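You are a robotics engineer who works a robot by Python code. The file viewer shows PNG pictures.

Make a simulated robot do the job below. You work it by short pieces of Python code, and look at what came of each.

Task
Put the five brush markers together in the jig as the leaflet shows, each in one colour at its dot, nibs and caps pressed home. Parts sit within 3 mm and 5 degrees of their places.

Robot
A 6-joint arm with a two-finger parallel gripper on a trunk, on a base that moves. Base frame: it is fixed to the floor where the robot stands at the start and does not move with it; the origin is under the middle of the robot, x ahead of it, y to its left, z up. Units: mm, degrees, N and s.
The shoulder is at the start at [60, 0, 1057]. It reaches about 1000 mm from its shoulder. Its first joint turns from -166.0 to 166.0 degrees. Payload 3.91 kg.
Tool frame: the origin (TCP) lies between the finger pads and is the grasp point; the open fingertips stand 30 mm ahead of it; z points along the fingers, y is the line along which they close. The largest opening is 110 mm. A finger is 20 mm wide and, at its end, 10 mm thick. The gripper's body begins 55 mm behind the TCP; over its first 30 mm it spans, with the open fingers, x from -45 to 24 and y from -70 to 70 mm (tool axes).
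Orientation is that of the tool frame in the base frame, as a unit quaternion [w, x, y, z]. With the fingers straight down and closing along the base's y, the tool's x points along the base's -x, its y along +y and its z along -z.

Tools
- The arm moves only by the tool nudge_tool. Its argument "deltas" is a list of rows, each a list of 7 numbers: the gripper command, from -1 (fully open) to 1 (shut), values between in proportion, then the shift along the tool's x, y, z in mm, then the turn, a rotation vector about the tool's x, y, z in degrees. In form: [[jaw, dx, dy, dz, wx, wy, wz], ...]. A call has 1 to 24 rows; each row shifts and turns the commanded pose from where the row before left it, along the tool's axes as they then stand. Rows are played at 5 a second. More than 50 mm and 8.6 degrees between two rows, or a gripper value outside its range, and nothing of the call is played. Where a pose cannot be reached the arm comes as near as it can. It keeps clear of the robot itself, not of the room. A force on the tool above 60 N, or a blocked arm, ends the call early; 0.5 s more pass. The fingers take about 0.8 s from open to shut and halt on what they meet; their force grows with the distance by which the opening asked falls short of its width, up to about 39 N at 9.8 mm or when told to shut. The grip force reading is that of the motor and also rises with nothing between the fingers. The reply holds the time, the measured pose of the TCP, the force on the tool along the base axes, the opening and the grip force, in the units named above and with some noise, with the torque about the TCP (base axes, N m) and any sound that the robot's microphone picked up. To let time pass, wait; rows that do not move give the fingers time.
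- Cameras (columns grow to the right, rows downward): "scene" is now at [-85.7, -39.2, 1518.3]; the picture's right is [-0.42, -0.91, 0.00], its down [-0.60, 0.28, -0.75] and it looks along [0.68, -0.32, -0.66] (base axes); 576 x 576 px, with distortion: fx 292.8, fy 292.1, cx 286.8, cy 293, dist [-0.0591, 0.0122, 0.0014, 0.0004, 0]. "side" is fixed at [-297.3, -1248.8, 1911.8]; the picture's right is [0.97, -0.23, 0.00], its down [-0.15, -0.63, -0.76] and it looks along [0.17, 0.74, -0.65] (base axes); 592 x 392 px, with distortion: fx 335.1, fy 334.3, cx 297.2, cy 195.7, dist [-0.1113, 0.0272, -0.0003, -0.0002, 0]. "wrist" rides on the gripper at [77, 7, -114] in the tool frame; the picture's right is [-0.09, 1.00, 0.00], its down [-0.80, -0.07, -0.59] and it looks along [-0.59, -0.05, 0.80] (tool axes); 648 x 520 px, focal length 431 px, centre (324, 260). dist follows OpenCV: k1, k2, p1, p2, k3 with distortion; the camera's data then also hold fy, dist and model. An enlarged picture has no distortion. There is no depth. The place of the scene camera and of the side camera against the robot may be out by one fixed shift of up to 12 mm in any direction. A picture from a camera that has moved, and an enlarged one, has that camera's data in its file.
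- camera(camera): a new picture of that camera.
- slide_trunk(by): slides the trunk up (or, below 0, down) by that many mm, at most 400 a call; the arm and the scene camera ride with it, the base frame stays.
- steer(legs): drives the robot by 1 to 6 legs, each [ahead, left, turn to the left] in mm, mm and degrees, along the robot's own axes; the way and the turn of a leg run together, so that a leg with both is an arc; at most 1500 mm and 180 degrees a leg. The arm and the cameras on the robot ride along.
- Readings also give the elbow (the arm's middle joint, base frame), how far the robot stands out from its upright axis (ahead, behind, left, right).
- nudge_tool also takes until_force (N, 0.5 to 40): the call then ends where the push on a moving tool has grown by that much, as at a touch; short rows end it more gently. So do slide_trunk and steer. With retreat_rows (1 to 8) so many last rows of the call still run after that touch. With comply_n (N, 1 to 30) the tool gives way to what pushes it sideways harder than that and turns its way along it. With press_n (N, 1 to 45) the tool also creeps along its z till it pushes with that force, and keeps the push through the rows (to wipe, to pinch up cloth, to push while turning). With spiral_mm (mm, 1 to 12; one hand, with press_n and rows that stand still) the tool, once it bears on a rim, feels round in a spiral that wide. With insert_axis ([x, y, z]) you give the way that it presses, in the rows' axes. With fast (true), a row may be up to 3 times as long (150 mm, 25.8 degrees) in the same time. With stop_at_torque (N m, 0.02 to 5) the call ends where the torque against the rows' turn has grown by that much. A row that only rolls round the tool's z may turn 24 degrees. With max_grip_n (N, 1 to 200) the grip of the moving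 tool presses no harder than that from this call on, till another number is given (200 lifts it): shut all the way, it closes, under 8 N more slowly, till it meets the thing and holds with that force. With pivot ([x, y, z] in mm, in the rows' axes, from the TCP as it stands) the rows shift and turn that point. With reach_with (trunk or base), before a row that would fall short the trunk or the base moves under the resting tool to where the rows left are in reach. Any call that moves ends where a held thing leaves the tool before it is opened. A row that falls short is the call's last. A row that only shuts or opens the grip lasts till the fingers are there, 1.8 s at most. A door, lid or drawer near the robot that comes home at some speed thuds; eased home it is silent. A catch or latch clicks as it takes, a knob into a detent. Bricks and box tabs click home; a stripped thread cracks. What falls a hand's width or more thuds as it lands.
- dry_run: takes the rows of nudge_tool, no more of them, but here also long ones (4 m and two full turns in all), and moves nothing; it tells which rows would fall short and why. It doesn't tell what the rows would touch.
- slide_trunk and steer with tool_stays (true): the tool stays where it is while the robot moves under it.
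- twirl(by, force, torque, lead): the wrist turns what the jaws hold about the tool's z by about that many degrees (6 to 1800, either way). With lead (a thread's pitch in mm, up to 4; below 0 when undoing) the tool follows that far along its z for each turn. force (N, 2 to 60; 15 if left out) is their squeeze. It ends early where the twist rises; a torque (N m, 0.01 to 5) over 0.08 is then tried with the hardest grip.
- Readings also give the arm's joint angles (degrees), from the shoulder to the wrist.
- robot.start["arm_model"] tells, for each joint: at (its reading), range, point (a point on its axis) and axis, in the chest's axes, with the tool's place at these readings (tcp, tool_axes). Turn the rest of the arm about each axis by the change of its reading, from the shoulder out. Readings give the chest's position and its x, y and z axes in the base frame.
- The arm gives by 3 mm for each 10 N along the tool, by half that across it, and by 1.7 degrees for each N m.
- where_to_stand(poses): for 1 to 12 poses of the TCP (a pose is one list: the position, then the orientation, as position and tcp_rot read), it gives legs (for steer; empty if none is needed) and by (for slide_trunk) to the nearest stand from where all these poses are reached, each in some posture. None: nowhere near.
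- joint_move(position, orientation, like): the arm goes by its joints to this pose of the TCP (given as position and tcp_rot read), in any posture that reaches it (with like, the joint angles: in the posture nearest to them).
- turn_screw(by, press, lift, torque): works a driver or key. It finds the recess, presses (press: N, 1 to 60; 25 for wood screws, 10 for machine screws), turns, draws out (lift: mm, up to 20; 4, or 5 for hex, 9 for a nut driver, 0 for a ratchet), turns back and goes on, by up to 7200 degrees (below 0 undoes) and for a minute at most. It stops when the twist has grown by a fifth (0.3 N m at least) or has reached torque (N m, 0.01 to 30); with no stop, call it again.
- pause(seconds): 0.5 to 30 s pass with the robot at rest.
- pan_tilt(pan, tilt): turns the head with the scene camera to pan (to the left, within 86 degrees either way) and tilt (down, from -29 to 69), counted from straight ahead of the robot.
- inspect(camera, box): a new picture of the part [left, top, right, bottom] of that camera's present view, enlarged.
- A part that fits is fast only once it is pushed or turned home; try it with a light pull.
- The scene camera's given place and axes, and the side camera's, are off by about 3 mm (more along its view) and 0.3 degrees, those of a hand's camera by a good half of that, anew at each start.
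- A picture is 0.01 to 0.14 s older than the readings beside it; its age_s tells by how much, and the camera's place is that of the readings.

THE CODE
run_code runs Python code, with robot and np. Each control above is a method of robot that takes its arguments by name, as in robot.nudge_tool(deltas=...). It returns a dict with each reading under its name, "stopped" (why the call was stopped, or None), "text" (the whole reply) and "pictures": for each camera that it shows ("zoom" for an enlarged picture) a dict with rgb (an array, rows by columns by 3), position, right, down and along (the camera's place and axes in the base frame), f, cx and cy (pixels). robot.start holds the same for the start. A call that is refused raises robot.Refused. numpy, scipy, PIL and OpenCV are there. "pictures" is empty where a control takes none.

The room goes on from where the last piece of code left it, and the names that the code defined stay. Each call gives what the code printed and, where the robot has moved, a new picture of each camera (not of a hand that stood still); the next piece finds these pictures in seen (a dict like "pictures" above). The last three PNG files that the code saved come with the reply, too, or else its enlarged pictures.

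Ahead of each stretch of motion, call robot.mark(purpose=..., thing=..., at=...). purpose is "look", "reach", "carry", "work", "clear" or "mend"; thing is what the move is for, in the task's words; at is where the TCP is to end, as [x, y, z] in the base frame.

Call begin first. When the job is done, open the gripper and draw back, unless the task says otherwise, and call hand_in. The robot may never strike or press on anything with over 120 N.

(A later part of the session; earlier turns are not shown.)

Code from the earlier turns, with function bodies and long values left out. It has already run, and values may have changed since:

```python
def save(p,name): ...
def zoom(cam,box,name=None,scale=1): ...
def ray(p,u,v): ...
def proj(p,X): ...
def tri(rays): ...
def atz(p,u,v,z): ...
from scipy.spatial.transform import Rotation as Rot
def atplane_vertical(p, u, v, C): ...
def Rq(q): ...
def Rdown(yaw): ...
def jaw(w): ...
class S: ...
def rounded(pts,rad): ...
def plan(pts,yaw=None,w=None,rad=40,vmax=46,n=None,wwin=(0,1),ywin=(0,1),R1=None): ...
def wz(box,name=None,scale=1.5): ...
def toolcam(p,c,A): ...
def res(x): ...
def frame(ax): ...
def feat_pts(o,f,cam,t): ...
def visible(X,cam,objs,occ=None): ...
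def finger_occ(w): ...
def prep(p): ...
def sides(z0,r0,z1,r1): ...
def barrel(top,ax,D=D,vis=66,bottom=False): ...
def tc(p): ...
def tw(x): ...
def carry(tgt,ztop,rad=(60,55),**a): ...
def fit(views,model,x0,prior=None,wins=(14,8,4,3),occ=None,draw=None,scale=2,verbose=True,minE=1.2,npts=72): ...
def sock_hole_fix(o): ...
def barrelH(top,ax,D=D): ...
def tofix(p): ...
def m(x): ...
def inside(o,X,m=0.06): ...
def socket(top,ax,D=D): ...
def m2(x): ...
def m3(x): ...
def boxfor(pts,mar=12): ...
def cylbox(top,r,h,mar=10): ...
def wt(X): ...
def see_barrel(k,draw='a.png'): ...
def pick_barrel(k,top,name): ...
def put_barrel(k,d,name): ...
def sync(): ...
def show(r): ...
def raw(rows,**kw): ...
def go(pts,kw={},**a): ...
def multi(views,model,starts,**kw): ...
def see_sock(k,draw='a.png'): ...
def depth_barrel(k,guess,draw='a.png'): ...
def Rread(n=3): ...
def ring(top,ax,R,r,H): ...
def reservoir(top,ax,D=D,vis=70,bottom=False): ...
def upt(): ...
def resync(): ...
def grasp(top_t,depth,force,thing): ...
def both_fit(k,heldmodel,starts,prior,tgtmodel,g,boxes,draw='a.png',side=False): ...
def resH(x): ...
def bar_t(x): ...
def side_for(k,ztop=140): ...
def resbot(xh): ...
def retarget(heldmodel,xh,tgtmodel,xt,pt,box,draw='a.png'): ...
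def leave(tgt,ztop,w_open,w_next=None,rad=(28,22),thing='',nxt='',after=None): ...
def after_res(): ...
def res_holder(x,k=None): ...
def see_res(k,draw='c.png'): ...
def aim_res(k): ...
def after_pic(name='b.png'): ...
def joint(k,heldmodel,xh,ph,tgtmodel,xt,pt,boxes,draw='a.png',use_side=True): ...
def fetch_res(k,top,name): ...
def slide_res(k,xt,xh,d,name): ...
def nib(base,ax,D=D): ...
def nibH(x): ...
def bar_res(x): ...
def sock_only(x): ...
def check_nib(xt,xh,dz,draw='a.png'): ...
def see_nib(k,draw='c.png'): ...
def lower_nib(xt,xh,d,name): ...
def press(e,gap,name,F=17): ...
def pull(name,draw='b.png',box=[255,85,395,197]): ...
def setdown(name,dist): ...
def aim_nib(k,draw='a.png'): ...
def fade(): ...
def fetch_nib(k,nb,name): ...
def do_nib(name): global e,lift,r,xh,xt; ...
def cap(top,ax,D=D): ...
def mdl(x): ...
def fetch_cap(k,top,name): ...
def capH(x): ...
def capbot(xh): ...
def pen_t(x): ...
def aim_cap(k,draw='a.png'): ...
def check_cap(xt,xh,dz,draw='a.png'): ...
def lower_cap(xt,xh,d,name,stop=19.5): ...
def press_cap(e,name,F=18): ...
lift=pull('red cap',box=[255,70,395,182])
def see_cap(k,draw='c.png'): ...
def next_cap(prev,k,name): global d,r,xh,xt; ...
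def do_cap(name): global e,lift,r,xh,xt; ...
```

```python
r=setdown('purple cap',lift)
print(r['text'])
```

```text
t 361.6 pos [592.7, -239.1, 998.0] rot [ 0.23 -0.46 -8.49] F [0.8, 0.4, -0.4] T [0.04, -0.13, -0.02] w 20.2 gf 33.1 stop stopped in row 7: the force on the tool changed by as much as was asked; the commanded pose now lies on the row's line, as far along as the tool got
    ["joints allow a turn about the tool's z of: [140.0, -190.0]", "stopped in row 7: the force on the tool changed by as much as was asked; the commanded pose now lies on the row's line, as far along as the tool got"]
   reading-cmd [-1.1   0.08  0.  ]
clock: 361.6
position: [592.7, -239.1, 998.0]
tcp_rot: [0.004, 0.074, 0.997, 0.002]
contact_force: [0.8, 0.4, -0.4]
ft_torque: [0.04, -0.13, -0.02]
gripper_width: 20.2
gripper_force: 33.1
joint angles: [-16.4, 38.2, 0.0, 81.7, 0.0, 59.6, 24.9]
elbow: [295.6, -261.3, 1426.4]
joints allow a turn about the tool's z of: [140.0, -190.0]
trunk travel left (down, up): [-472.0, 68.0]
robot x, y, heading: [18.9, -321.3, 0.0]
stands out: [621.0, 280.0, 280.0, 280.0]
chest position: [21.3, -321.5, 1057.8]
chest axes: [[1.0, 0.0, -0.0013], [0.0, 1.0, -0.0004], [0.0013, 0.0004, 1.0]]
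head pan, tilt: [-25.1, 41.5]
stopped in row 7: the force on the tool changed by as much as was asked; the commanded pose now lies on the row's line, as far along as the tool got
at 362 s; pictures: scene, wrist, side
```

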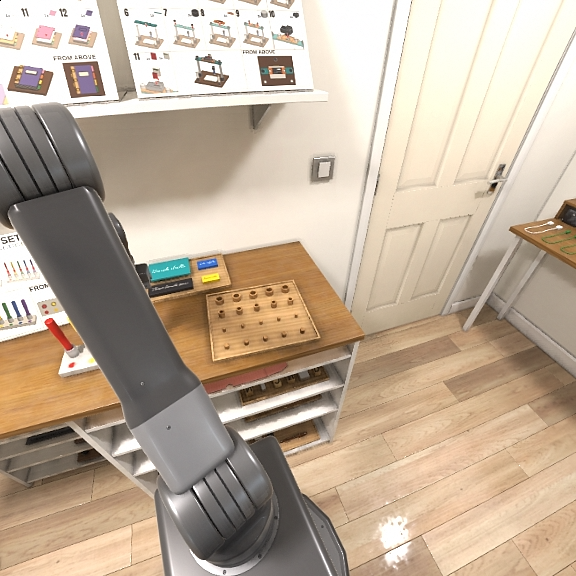

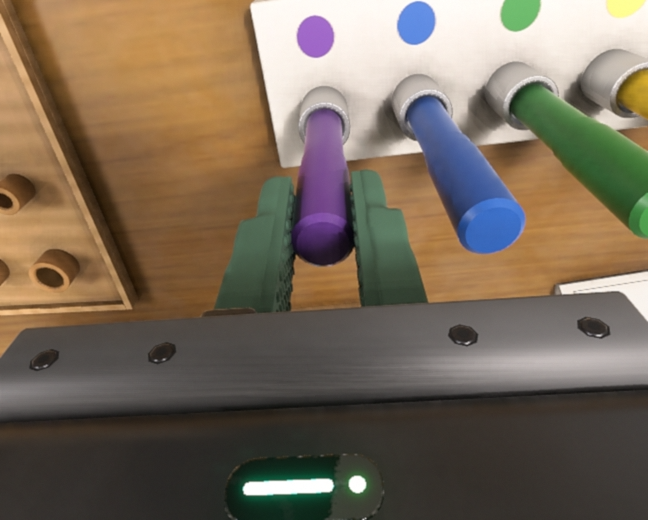

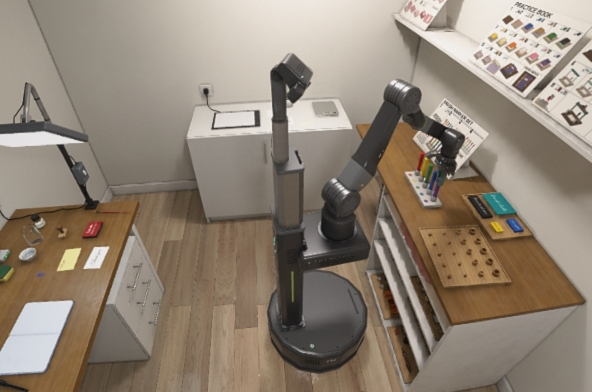

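```python
p=np.array(S.last['position'],float)
end=[500.,-500.,1090.]
robot.mark(purpose='clear',thing='purple cap',at=end)
r=robot.nudge_tool(deltas=[[jaw(38),0,0,0,0,0,0]]); S.jaw=jaw(38); show(r)
S.pos[2]=r['position'][2]; S.pos[:2]=.5*S.pos[:2]+.5*np.array(r['position'][:2]); p=S.pos.copy()
S.R=Rot.from_quat([S.R.as_quat(),Rread(2).as_quat()]).mean()
r=go([[p[0],p[1],1085],end],rad=28,w=110,wwin=(.4,1))
print(r['text'])
```

```text
t 362.6 pos [592.8, -239.1, 997.6] rot [ 0.23 -0.23 -8.38] F [-0.2, 0.1, -0.5] T [0.02, 0.01, 0.0] w 38.0 gf 0.1 stop None
    ['mean force: [0.33, 0.01, -0.23]', "joints allow a turn about the tool's z of: [140.0, -190.0]"]
t 365.8 pos [499.8, -498.2, 1089.5] rot [ 0.    0.   -8.38] F [0.5, 0.1, 0.9] T [-0.02, 0.01, 0.02] w 107.9 gf 0.1 stop None
    ["joints allow a turn about the tool's z of: [170.0, -160.0]"]
   reading-cmd [-0.2  1.8 -0.5]
clock: 365.8
position: [499.8, -498.2, 1089.5]
tcp_rot: [0.0, 0.073, 0.997, 0.0]
contact_force: [0.5, 0.1, 0.9]
ft_torque: [-0.02, 0.01, 0.02]
gripper_width: 107.9
gripper_force: 0.1
joint angles: [14.4, 24.2, 0.0, 86.7, 0.0, 69.0, -6.1]
elbow: [206.1, -354.1, 1471.8]
joints allow a turn about the tool's z of: [170.0, -160.0]
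trunk travel left (down, up): [-472.0, 68.0]
robot x, y, heading: [18.9, -321.3, 0.0]
stands out: [544.0, 280.0, 280.0, 280.0]
chest position: [20.0, -322.5, 1057.0]
chest axes: [[1.0, 0.0, -0.0008], [0.0, 1.0, 0.0004], [0.0008, -0.0004, 1.0]]
head pan, tilt: [-25.1, 41.5]
at 366 s; pictures: scene, wrist, side
```

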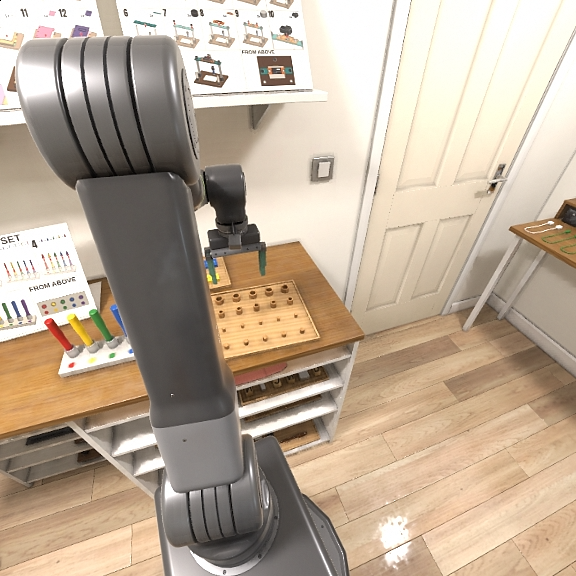

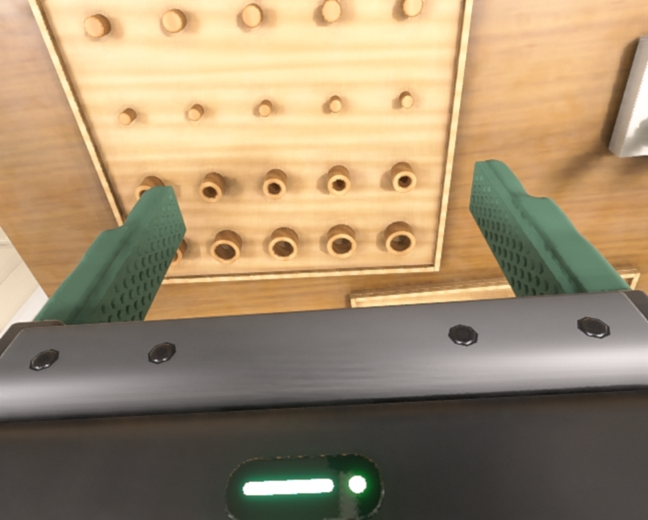

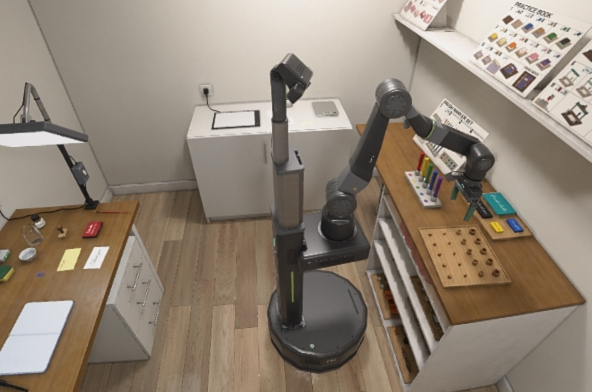

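```python
zoom('scene',[35,280,165,382],'a.png',2)
zoom('side',[398,140,458,212],'b.png',2)
zoom('scene',[0,220,110,340],'c.png',2)
```

```text
at 366 s; pictures: a.png, b.png, c.png
```

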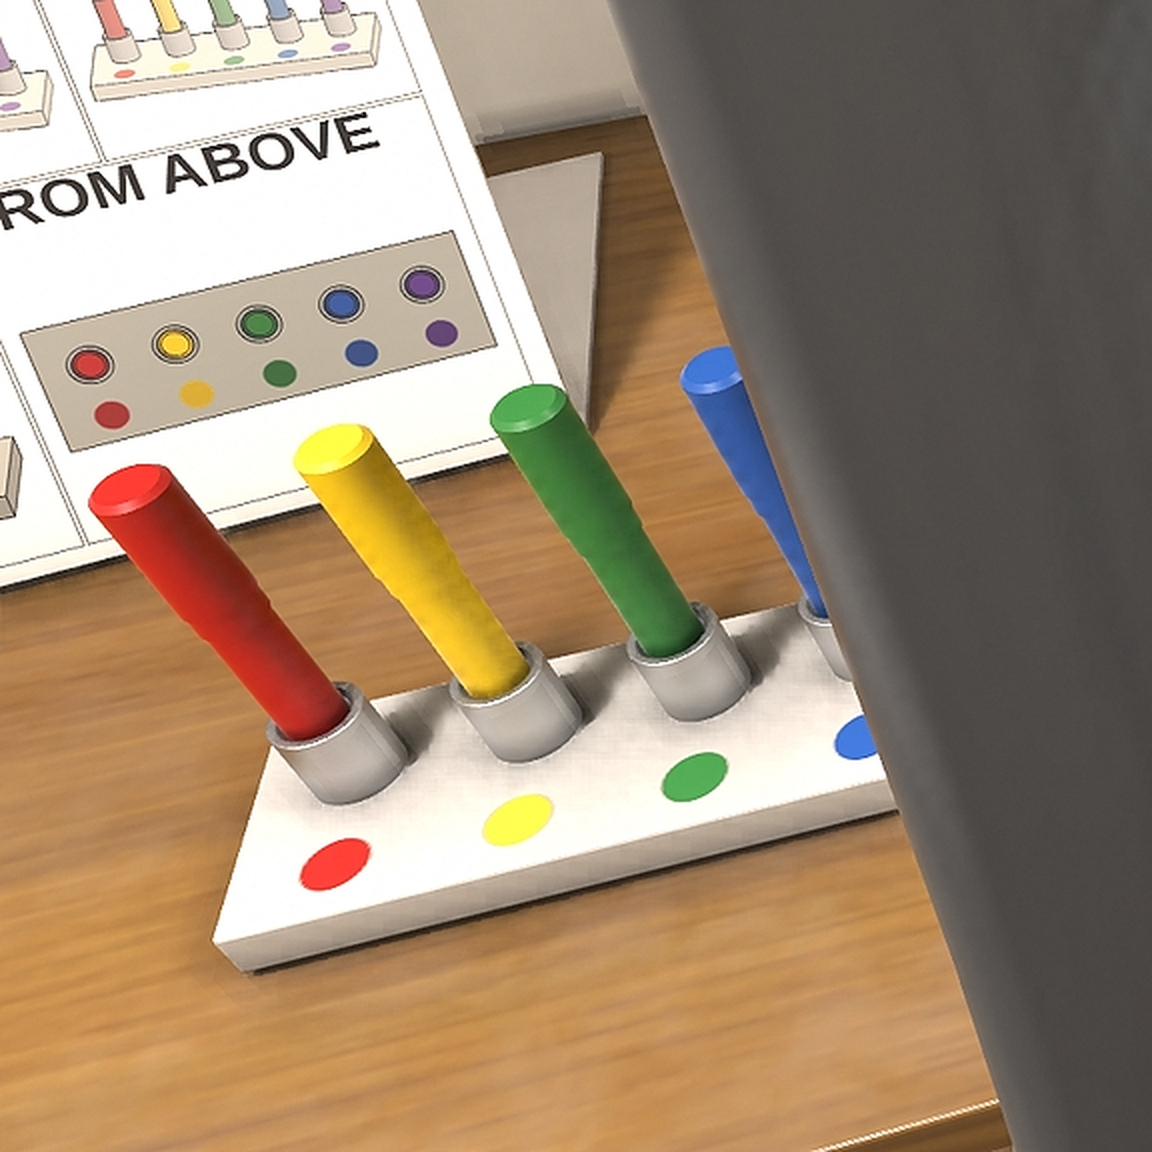

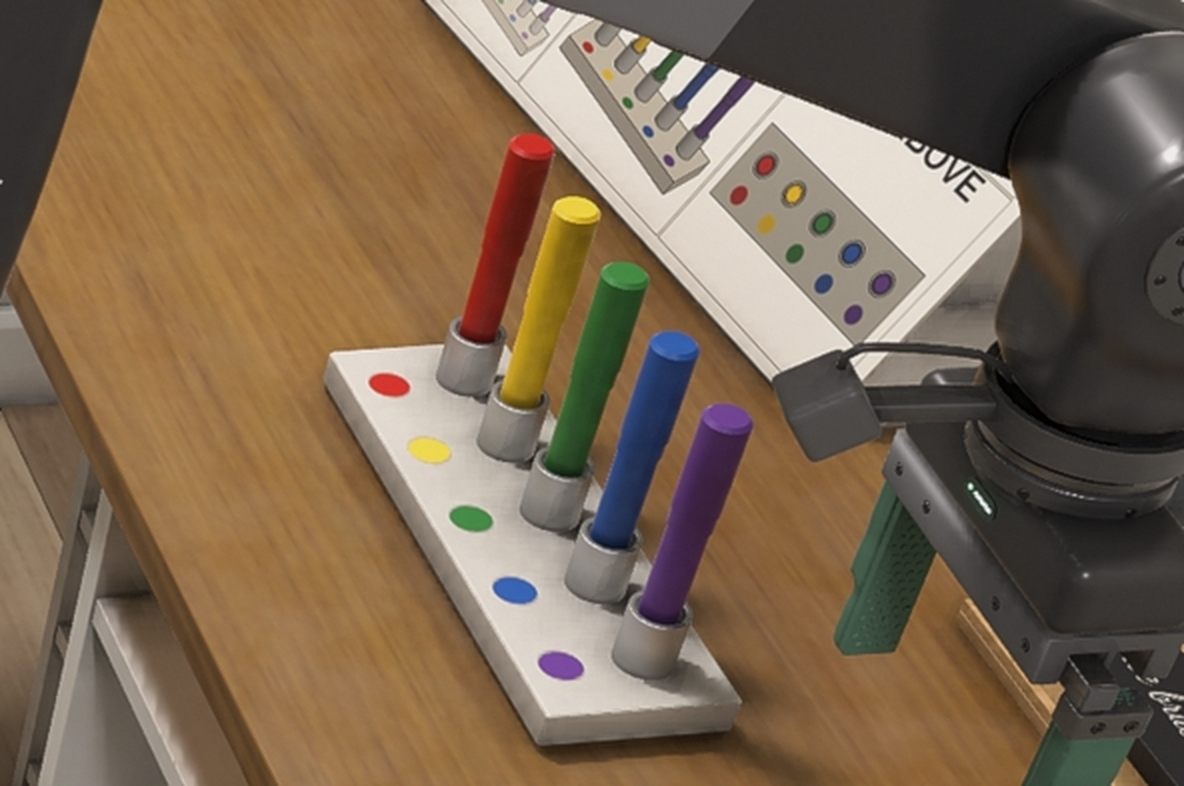

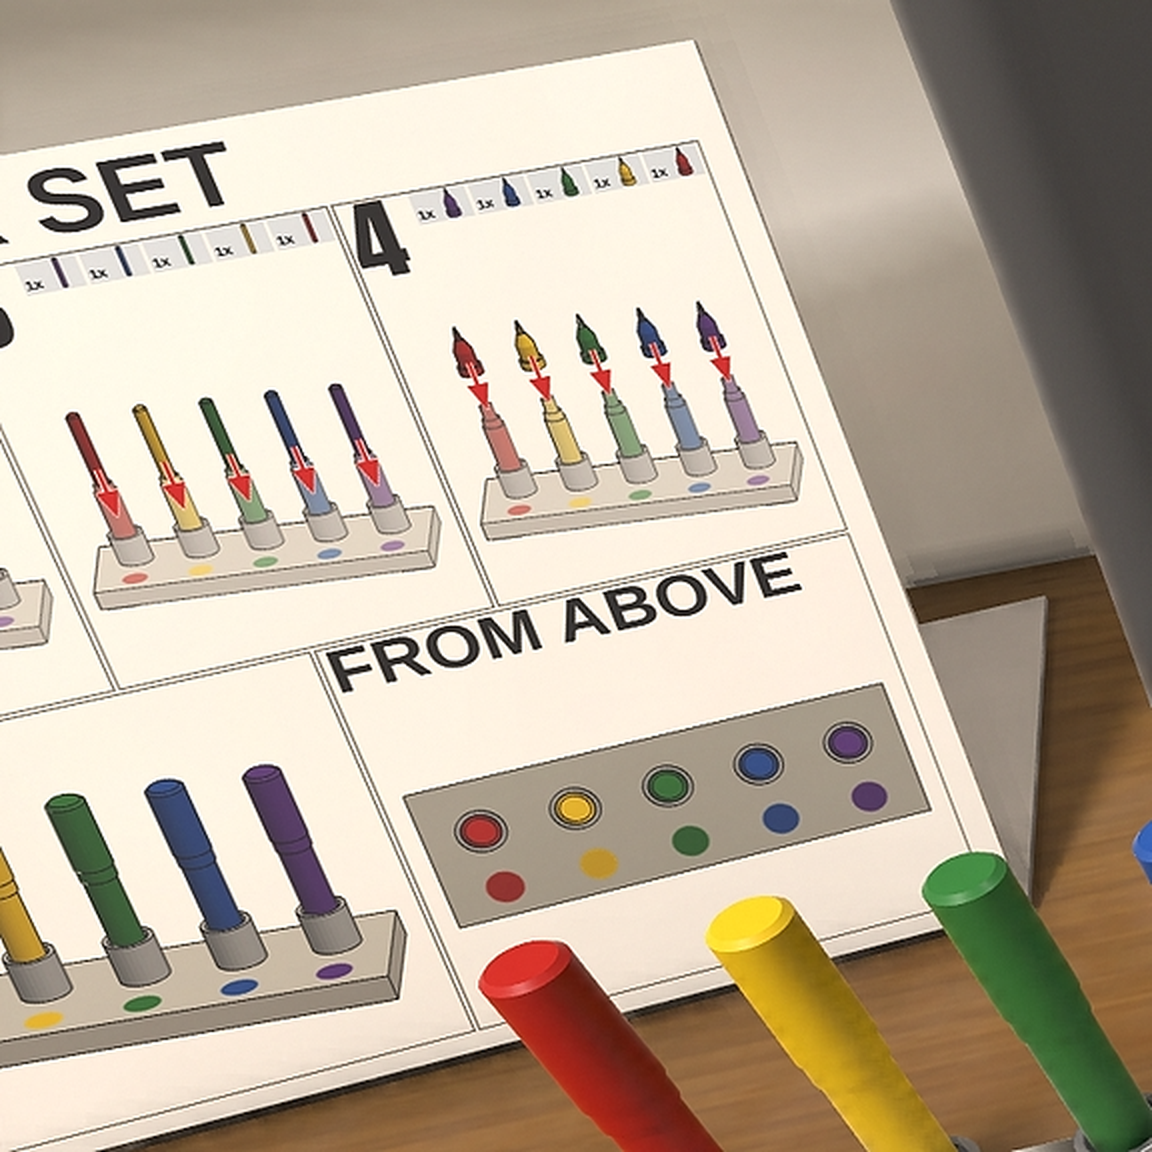

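Request:
hand_in()

```text
Handed in.
```

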